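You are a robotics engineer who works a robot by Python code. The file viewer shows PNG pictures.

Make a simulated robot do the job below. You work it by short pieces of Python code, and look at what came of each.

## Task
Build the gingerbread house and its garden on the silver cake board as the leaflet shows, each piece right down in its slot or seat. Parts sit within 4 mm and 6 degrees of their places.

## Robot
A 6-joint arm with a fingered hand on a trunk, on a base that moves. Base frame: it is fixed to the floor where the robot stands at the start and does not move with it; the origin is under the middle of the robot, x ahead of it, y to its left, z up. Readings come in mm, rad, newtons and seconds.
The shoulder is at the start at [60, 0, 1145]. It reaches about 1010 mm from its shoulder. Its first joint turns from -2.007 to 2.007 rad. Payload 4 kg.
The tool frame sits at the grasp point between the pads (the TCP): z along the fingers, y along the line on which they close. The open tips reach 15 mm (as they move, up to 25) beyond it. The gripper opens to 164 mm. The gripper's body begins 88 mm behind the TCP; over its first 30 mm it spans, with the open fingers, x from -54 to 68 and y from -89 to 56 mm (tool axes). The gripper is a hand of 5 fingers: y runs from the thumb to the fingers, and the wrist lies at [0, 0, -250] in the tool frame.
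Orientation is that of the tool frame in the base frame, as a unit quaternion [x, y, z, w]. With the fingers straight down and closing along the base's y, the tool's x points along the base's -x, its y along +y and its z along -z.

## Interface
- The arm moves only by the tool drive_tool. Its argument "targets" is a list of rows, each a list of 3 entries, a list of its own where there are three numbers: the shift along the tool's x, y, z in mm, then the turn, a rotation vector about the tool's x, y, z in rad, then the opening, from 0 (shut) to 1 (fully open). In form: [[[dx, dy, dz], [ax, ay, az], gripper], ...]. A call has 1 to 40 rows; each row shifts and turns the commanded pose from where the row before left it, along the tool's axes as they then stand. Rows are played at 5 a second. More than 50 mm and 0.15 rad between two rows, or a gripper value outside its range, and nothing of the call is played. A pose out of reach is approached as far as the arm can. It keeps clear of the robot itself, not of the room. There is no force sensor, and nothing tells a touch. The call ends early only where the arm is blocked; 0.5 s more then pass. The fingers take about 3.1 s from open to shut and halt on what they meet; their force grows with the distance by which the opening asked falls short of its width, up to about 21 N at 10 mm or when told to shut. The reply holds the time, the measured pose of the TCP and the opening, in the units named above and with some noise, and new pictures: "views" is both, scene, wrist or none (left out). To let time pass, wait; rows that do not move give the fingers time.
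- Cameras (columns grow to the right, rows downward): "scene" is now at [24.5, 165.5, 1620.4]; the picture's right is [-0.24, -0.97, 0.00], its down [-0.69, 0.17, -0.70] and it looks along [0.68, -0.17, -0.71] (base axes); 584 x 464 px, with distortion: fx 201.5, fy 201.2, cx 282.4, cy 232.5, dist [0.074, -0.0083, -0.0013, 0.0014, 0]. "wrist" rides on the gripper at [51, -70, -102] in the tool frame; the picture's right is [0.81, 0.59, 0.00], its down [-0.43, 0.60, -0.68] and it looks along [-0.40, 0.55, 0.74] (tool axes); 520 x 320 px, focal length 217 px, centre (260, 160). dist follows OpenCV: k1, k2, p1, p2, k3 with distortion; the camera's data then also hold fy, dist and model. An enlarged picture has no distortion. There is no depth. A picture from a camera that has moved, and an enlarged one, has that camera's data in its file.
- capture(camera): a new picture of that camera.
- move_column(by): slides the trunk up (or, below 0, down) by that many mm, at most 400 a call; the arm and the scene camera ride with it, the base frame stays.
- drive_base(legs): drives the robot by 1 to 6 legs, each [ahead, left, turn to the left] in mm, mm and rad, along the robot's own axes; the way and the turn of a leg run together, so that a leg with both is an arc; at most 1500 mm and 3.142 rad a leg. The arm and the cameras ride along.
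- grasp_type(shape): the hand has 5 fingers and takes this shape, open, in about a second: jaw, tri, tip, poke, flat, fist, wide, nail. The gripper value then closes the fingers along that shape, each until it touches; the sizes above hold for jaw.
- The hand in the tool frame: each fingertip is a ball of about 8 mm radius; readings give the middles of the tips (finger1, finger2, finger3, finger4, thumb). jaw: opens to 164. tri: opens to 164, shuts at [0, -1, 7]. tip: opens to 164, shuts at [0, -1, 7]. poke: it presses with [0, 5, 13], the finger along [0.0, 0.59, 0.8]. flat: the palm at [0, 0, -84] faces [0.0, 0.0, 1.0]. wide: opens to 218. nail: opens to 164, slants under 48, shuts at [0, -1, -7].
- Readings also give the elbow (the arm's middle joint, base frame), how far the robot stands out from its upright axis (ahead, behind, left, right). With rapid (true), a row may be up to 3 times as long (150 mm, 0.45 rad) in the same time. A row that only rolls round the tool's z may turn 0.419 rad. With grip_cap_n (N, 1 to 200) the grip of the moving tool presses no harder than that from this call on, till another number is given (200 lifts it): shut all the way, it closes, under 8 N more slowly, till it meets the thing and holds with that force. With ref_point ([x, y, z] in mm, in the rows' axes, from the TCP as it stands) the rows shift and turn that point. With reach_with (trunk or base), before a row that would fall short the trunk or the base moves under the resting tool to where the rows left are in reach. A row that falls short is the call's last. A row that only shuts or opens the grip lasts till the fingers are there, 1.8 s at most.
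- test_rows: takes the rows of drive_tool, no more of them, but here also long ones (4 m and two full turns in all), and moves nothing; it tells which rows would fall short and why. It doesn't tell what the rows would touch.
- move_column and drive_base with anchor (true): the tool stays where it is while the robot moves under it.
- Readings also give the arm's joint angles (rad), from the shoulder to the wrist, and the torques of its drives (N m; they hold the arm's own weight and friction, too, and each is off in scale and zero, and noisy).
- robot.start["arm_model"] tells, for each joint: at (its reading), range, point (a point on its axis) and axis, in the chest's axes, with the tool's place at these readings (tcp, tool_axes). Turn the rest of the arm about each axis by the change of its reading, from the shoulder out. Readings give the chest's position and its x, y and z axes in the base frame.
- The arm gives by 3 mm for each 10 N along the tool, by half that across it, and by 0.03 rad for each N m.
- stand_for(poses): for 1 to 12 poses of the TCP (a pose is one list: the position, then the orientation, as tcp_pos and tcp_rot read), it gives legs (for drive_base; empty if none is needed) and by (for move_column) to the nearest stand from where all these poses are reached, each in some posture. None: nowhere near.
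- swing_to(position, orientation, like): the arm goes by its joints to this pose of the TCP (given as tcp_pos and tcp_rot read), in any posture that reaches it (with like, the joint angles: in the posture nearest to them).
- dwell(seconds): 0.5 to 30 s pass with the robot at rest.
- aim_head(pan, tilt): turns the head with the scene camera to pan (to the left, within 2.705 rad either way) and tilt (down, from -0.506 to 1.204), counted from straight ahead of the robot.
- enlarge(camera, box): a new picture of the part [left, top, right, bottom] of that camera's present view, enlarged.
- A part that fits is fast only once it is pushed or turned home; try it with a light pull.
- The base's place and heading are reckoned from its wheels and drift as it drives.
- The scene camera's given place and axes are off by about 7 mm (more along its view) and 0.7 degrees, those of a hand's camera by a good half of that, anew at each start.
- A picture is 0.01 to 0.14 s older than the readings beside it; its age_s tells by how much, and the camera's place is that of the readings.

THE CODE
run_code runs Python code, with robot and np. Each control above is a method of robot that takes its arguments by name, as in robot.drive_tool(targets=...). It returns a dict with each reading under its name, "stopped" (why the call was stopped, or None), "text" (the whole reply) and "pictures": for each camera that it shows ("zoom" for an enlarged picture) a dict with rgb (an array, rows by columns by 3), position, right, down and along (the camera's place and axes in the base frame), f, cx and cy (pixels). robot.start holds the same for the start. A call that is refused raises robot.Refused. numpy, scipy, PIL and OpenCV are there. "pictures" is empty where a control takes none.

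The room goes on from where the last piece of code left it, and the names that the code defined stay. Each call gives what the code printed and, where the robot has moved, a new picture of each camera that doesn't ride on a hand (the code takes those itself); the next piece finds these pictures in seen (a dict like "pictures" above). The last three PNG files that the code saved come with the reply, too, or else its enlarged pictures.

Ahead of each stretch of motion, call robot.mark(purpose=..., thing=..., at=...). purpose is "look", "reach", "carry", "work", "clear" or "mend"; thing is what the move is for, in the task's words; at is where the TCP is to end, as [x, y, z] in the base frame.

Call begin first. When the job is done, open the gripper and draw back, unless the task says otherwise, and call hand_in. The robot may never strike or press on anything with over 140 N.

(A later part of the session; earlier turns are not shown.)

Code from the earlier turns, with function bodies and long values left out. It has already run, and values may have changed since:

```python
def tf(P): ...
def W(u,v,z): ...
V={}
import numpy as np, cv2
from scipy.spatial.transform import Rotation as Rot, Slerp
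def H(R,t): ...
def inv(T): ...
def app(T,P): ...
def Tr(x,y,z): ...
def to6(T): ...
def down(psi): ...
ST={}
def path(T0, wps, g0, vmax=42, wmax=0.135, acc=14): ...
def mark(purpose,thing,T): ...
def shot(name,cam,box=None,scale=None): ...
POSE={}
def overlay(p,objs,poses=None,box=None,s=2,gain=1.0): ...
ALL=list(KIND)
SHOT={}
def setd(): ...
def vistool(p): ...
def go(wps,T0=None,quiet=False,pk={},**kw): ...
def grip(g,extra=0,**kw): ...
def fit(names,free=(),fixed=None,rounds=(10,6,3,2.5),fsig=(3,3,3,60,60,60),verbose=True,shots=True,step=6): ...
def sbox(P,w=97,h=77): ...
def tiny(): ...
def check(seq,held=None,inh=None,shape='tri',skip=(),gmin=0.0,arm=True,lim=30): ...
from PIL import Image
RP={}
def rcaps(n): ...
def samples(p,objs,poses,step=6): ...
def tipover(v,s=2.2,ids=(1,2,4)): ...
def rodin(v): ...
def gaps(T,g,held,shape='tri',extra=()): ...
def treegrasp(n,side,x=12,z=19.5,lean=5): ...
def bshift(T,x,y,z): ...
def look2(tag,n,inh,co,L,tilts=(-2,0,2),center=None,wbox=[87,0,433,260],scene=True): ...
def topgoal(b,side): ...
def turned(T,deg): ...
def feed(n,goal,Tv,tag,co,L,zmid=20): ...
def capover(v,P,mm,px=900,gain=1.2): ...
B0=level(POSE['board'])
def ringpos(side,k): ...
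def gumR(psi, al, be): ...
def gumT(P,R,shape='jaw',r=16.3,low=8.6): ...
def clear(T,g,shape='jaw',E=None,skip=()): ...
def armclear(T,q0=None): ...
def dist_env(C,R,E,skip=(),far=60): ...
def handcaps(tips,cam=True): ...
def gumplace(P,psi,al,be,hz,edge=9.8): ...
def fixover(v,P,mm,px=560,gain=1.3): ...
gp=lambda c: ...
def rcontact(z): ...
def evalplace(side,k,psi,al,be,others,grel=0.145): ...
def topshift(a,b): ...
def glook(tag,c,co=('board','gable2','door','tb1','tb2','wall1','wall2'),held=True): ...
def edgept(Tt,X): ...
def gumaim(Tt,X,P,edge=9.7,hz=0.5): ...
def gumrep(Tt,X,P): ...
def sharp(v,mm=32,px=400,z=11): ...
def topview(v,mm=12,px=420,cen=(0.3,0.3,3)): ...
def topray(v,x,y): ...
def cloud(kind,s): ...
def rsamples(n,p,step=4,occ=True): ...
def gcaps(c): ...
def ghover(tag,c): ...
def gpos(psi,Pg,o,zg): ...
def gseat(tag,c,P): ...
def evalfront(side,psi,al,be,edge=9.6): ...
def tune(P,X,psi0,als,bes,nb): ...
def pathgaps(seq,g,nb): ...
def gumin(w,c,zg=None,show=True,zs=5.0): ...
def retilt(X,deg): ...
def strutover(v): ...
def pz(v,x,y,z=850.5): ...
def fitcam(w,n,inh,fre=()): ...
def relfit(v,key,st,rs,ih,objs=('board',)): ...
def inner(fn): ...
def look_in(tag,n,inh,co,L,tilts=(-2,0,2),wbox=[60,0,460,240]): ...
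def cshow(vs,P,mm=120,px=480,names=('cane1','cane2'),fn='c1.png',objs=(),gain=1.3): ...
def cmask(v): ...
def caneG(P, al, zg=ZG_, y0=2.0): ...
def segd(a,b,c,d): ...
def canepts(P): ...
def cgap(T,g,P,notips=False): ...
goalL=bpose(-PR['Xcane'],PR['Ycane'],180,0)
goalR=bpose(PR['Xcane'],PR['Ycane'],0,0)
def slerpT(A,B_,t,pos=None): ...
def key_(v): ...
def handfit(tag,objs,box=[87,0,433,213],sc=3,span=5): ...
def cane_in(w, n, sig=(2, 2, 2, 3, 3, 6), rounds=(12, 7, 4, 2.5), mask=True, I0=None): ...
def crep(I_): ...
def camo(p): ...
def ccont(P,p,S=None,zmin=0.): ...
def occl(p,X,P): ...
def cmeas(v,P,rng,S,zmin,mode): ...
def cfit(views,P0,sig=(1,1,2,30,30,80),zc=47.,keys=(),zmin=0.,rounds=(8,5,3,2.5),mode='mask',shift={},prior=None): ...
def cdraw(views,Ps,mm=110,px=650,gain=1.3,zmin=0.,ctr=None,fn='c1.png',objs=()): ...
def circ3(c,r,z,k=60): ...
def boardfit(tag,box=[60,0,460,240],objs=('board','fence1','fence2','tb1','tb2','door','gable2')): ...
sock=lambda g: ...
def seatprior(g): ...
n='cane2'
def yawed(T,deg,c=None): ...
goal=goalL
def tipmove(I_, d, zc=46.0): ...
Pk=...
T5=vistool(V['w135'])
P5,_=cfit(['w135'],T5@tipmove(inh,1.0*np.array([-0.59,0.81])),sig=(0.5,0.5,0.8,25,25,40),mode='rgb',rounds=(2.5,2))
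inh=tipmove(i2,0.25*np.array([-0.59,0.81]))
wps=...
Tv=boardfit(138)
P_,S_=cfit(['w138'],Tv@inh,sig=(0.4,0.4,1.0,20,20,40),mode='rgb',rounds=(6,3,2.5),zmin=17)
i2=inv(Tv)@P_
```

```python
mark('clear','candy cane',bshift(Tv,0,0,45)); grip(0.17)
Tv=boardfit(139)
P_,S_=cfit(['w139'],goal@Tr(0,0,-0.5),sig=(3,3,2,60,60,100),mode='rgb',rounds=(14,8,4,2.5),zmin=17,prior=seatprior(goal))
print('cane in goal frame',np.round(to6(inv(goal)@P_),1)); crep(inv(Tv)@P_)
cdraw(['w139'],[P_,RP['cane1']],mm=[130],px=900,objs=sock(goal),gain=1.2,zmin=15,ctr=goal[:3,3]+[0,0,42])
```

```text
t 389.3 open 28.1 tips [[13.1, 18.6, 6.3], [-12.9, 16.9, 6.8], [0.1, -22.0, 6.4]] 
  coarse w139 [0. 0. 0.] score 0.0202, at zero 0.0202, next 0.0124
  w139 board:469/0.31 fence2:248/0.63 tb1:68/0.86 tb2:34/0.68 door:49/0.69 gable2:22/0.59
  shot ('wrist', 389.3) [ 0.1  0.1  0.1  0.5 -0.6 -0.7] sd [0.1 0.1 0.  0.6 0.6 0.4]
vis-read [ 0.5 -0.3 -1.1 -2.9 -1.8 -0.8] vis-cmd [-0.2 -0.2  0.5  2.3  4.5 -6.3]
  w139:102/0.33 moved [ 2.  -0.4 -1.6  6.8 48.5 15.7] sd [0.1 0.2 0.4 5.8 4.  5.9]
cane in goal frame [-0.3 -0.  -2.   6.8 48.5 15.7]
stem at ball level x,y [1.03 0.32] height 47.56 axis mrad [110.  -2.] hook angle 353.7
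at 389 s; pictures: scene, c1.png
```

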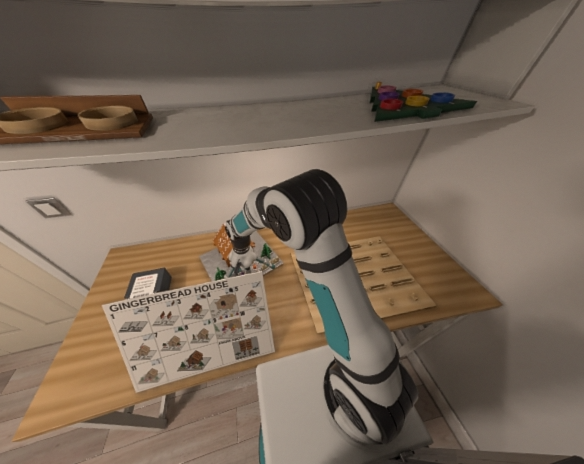

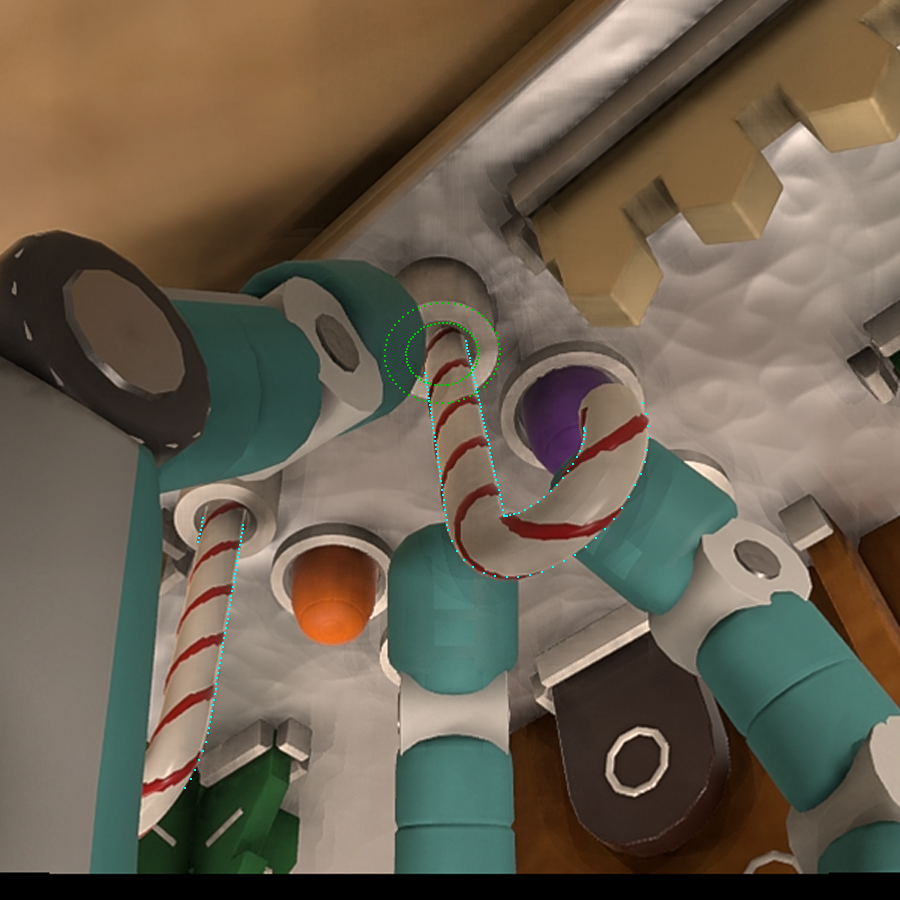

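```python
RP['cane2']=P_.copy(); rcaps('cane2')
C=Tv.copy()
w0=bshift(C,-1,1.0,12)
w1=bshift(C,-1,1.0,52)
Hend=H(down(10) if np.shape(down(10))==(3,3) else down(10)[:3,:3],W(690,-270,1040))
w2=slerpT(w1,Hend,0.3,W(750,0,1015))
wps=[dict(T=w0,v=8,r=3,g=0.22),dict(T=w1,v=18,r=8,g=0.24),dict(T=w2,r=30,g=0.35),dict(T=Hend,g=1.0)]
seq=path(C,wps,ST['g']); print(len(seq)); check(seq,shape='tri',lim=45)
print(cgap(C,0.17,RP['cane2']))
for s_ in seq:
    print(np.round(tf(s_[0][:3,3]),0), round(s_[1],2), cgap(s_[0],s_[1],RP['cane2']), cgap(s_[0],s_[1],RP['cane1']), gaps(s_[0],s_[1],None))
tiny()
```

```text
15
hand 15 rows: f2tip/cane2 11@1, f2mid/roof1 42@5, cam/leaflet 42@7
arm 15 rows: 
joint 15 rows: 
(8.7, 'f2tip')
[742.  59. 918.] 0.2 (12.0, 'f2tip') (29.6, 'f3mid') f2tip/cane2 12 | arm - 99 q5 0.09 q6 0.76 q7 0.08
[742.  60. 926.] 0.22 (12.0, 'f2tip') (31.3, 'f3mid') f2tip/cane2 12 | arm - 99 q5 0.09 q6 0.77 q7 0.08
[742.  60. 943.] 0.23 (13.3, 'f2tip') (35.5, 'f3tip') f2tip/cane2 13 | arm - 99 q5 0.09 q6 0.81 q7 0.08
[742.  59. 959.] 0.24 (23.4, 'f2tip') (41.5, 'f3tip')  | arm - 99 q5 0.08 q6 0.84 q7 0.09
[744.  46. 975.] 0.27 (36.1, 'f2tip') (41.0, 'f3tip')  | arm shelf2 97 q5 0.08 q6 0.87 q7 0.08
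[747.  21. 997.] 0.31 (61.5, 'f2tip') (50.3, 'f3tip')  | arm shelf2 84 q5 0.06 q6 0.91 q7 0.06
[ 747.  -12. 1015.] 0.38 (88.8, 'f2tip') (69.8, 'f3tip')  | arm shelf2 74 q5 0.05 q6 0.94 q7 0.02
[ 739.  -50. 1020.] 0.47 (110.4, 'f2tip') (73.3, 'f2tip')  | arm shelf2 75 q5 0.04 q6 0.94 q7 -0.03
[ 730.  -89. 1023.] 0.56 (128.2, 'f1tip') (85.7, 'f2tip')  | arm shelf2 77 q5 0.04 q6 0.94 q7 -0.09
[ 722. -127. 1027.] 0.66 (152.1, 'f1tip') (105.9, 'f2tip')  | arm shelf2 80 q5 0.03 q6 0.94 q7 -0.15
[ 713. -166. 1030.] 0.75 (180.5, 'f1tip') (131.0, 'f2tip')  | arm shelf2 83 q5 0.02 q6 0.94 q7 -0.22
[ 705. -204. 1034.] 0.84 (211.8, 'f1tip') (159.0, 'f2tip')  | arm shelf2 85 q5 0.01 q6 0.94 q7 -0.29
[ 697. -238. 1037.] 0.92 (241.1, 'f1tip') (185.2, 'f2tip')  | arm shelf2 88 q5 0.01 q6 0.95 q7 -0.36
[ 692. -260. 1039.] 0.98 (260.6, 'f1tip') (202.7, 'f2tip')  | arm shelf2 89 q5 0.00 q6 0.95 q7 -0.40
[ 690. -270. 1040.] 1.0 (269.5, 'f1tip') (210.6, 'f2tip')  | arm shelf2 89 q5 0.00 q6 0.95 q7 -0.42
at 389 s; pictures: a.png
```

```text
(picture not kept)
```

```python
mark('clear','candy cane',Hend)
r=go(wps,T0=Tv)
c_=app(B0,np.array([[0,-60,50.]]))[0]
shot('s140','scene',sbox(c_),6); SHOT[key_('s140')]=np.zeros(6); setd()
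a=V['s140']['rgb']; Image.fromarray(a).resize((a.shape[1]*2,a.shape[0]*2),Image.BICUBIC).save('f1.png')
z=robot.capture(camera='wrist')['pictures']['wrist']; Image.fromarray(z['rgb']).save('f2.png')
```

```text
t 393.6 15 rows; uvz [ 689.5 -269.2 1038.6] psi 10.15 z-axis [ 0.  0. -1.] err [ 0.9 -0.3  1.4  0.   0.  -2.6] open 151.4 chest z 1144.7
at 394 s; pictures: scene, f1.png, f2.png
```

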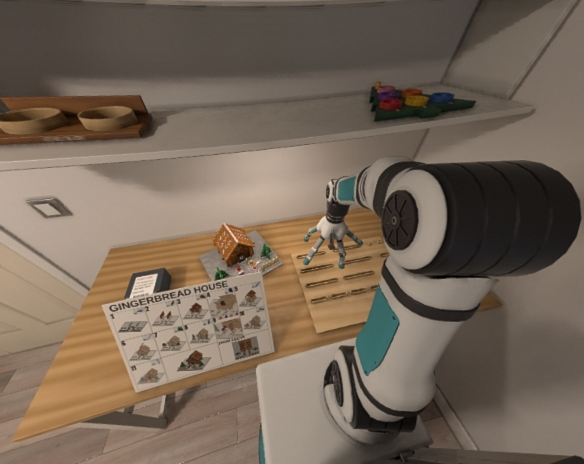

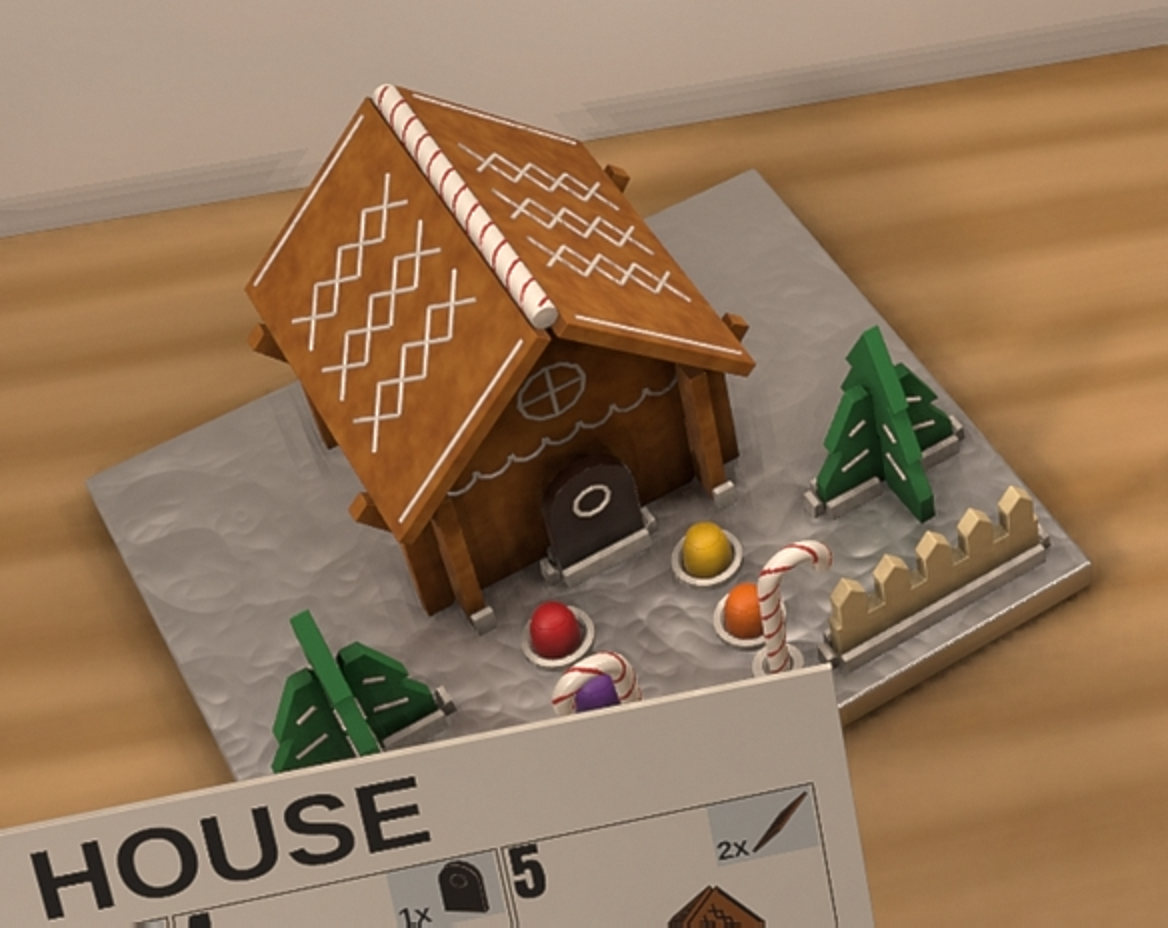

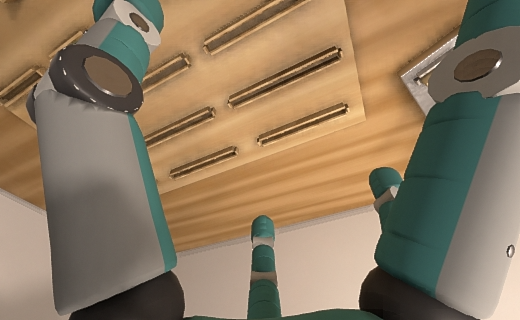

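```python
fit(['s140'],fixed=['board','wall1','wall2','gable2','roof1','roof2','door','tb1','tb2'],rounds=(3,2.5))
Pk0={k:POSE[k].copy() for k in POSE}
fit(['s140'],free=['fence1','tt1','tt2','tb2','door','roof1','roof2'],fixed=['board','wall1','wall2','gable2','tb1'],rounds=(3,2.5),fsig=(1,1,1,20,20,20))
for k in Pk0: POSE[k]=Pk0[k]
V['s140']['Tvis']=V['s140']['T']
Ps=[]
for nm,g_ in (('cane1',goalR),('cane2',goalL)):
    P_,_=cfit(['s140'],RP[nm],sig=(0.7,0.7,0.7,15,15,80),mode='rgb',rounds=(4,3),zmin=17 if nm=='cane1' else 56); print(nm,np.round(to6(inv(g_)@P_),1))
    Ps.append(RP[nm])
for k in ('wall1','wall2','gable1','gable2','door','tb1','tb2','tt1','tt2','fence1','fence2'):
    P=inv(B0)@POSE[k]; print(k,np.round(P[:3,3],1),'tilt deg',round(np.degrees(np.arccos(abs(P[2,2]))),1),'yaw',round(np.degrees(np.arctan2(P[1,0],P[0,0])),1))
cdraw(['s140'],Ps,mm=150,px=900,gain=1.1,zmin=15,ctr=app(B0,np.array([[10,-150,50.]]))[0])
im=overlay(V['s140'],ALL,box=None,s=2,gain=1.1); Image.fromarray(im).save('f3.png')
```

```text
s140 board:425/0.17 wall1:19/0.15 wall2:25/0.23 gable2:47/0.15 roof1:247/0.10 roof2:169/0.20 door:30/0.49 tb1:47/0.20 tb2:31/0.45
  shot ('scene', 393.6) [-0.1 -0.1 -0.  -0.1  0.2  0.2] sd [0.4 0.5 0.3 0.5 0.5 0.4]
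  s140 fence1:59/0.16 tt1:10/0.23 tt2:46/0.12 tb2:33/0.11 door:30/0.19 roof1:248/0.11 roof2:169/0.26 board:425/0.17 wall1:19/0.17 wall2:25/0.20 gable2:47/0.15 tb1:41/0.23
  moved fence1 [-0.4 -0.  -0.  -0.3  7.1 -1.2] sd [ 0.5  0.8  0.8 17.3 10.3  8.4]
  moved tt1 [-0.1  0.8  0.   9.2  0.9  4.3] sd [ 1.5  0.9  0.8 12.4 18.9 18.6]
  moved tt2 [ 0.2 -0.3 -0.1 -0.8 -4.4 -6. ] sd [ 0.8  0.5  0.8  6.2 11.1 13.1]
  moved tb2 [-0.  -0.2 -0.2  2.5  4.3  6.8] sd [ 0.5  0.8  0.8 12.8 11.8 12.4]
  moved door [ 0.2  0.   0.3 -7.5  0.3  0.3] sd [ 0.6  0.9  0.8 17.2 16.3 18.1]
  moved roof1 [-0.1  0.2 -0.1  2.2  0.2  0.7] sd [0.7 0.6 0.4 2.8 2.4 1.7]
  moved roof2 [ 0.  -0.1  0.1 -2.7 -1.9  0.5] sd [0.8 0.4 0.7 2.5 5.  2.2]
  shot ('scene', 393.6) [-0.1 -0.1 -0.1 -0.   0.2  0.1] sd [0.5 0.5 0.3 0.5 0.5 0.4]
  s140:103/0.20 moved [-0.4  0.4  0.2 -2.7  0.8 -5.9] sd [ 0.2  0.5  0.6 13.   6.8 28.9]
cane1 [ -0.1  -0.4  -0.5 -13.4  20.    2.2]
  s140:118/0.16 moved [ 0.5 -0.4  0.1  3.4 -8.6 11.8] sd [ 0.2  0.5  0.6 13.7 13.2 18.5]
cane2 [ 0.6 -0.2 -1.9 10.6 39.9 27.4]
wall1 [-51.9  -0.5   0.2] tilt deg 0.1 yaw 89.7
wall2 [51.5 -0.4 -0.2] tilt deg 0.0 yaw 89.8
gable1 [-0.1 49.1 -0.4] tilt deg 0.0 yaw -0.1
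gable2 [ -0.2 -50.3  -0.5] tilt deg 0.1 yaw 0.1
door [  0.5 -64.1   0. ] tilt deg 0.0 yaw -1.3
tb1 [-111.9  -93.6   -0.6] tilt deg 0.3 yaw -0.5
tb2 [111.8 -94.7  -0. ] tilt deg 0.1 yaw 0.4
tt1 [-111.1  -92.9   -0.8] tilt deg 1.9 yaw -89.4
tt2 [111.6 -95.2  -0.4] tilt deg 0.3 yaw 92.2
fence1 [  95.1 -160.2   -0.1] tilt deg 1.0 yaw 0.5
fence2 [ -95.1 -158.5   -0.4] tilt deg 0.8 yaw -0.0
at 394 s; pictures: c1.png, f3.png
```

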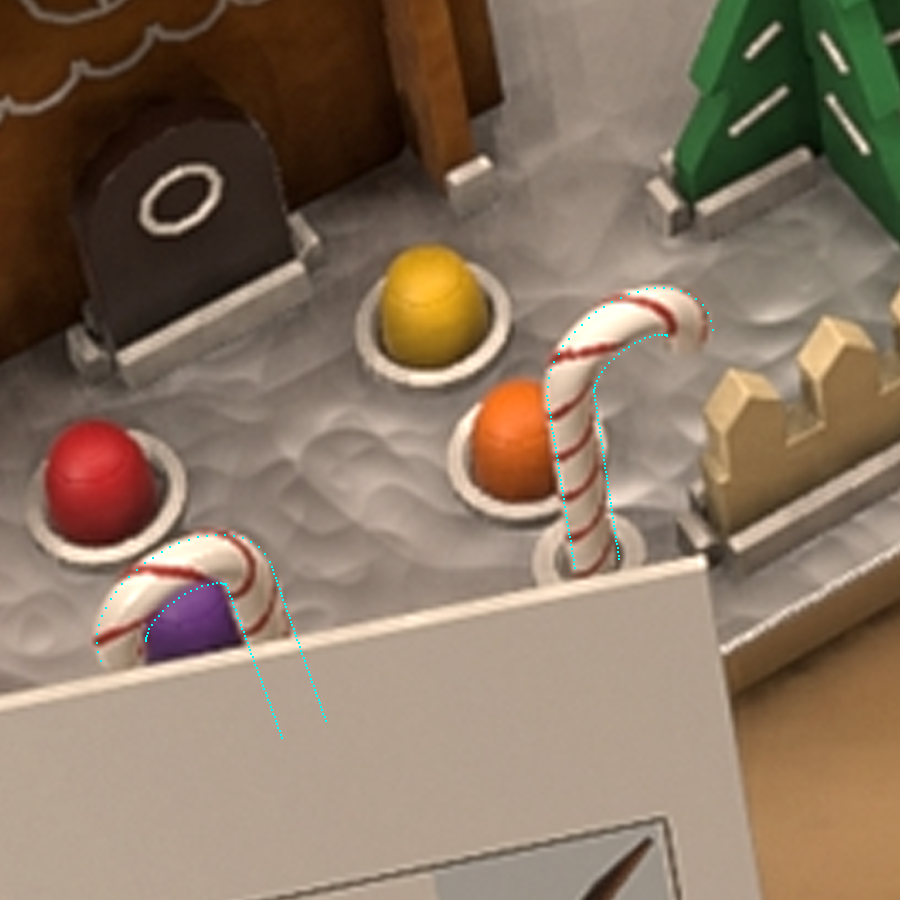

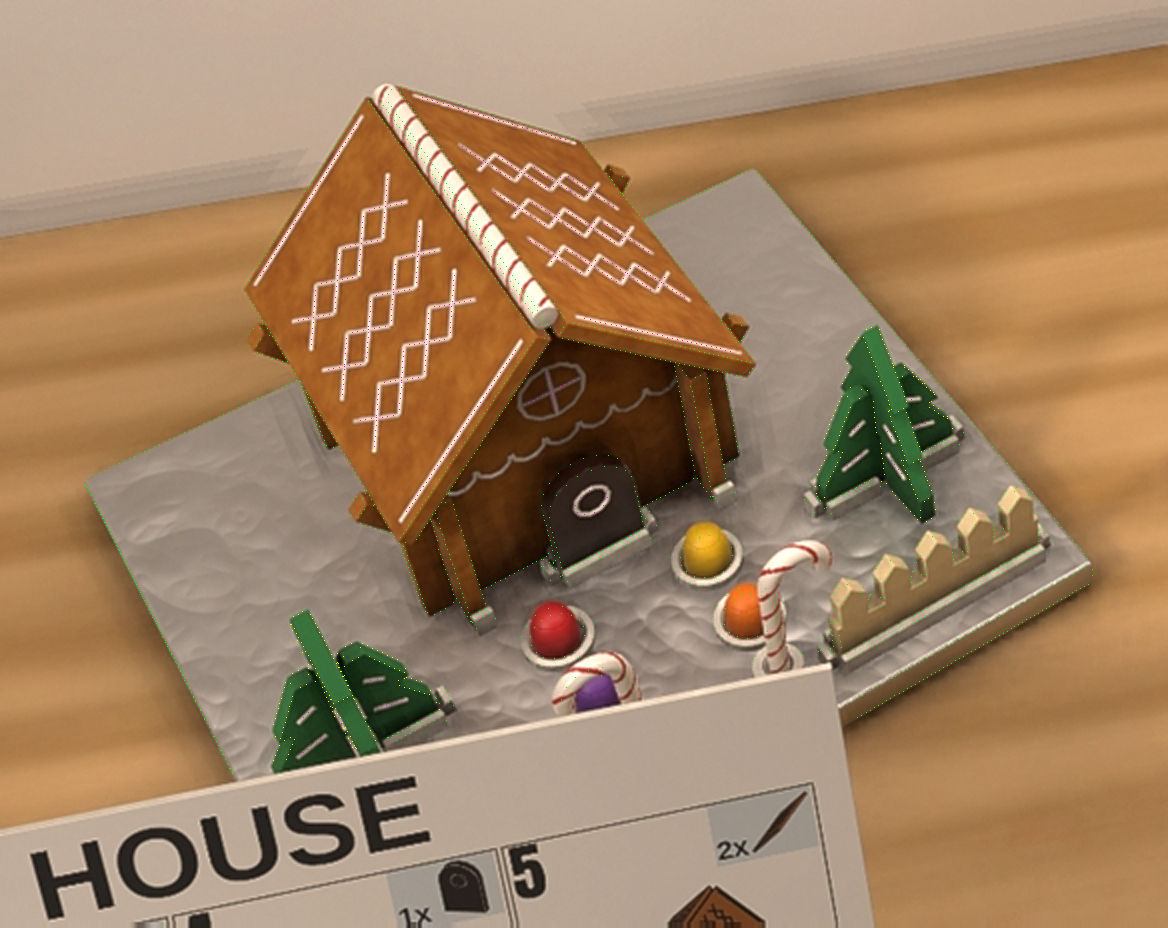

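Request:
hand_in()

```text
Handed in.
```

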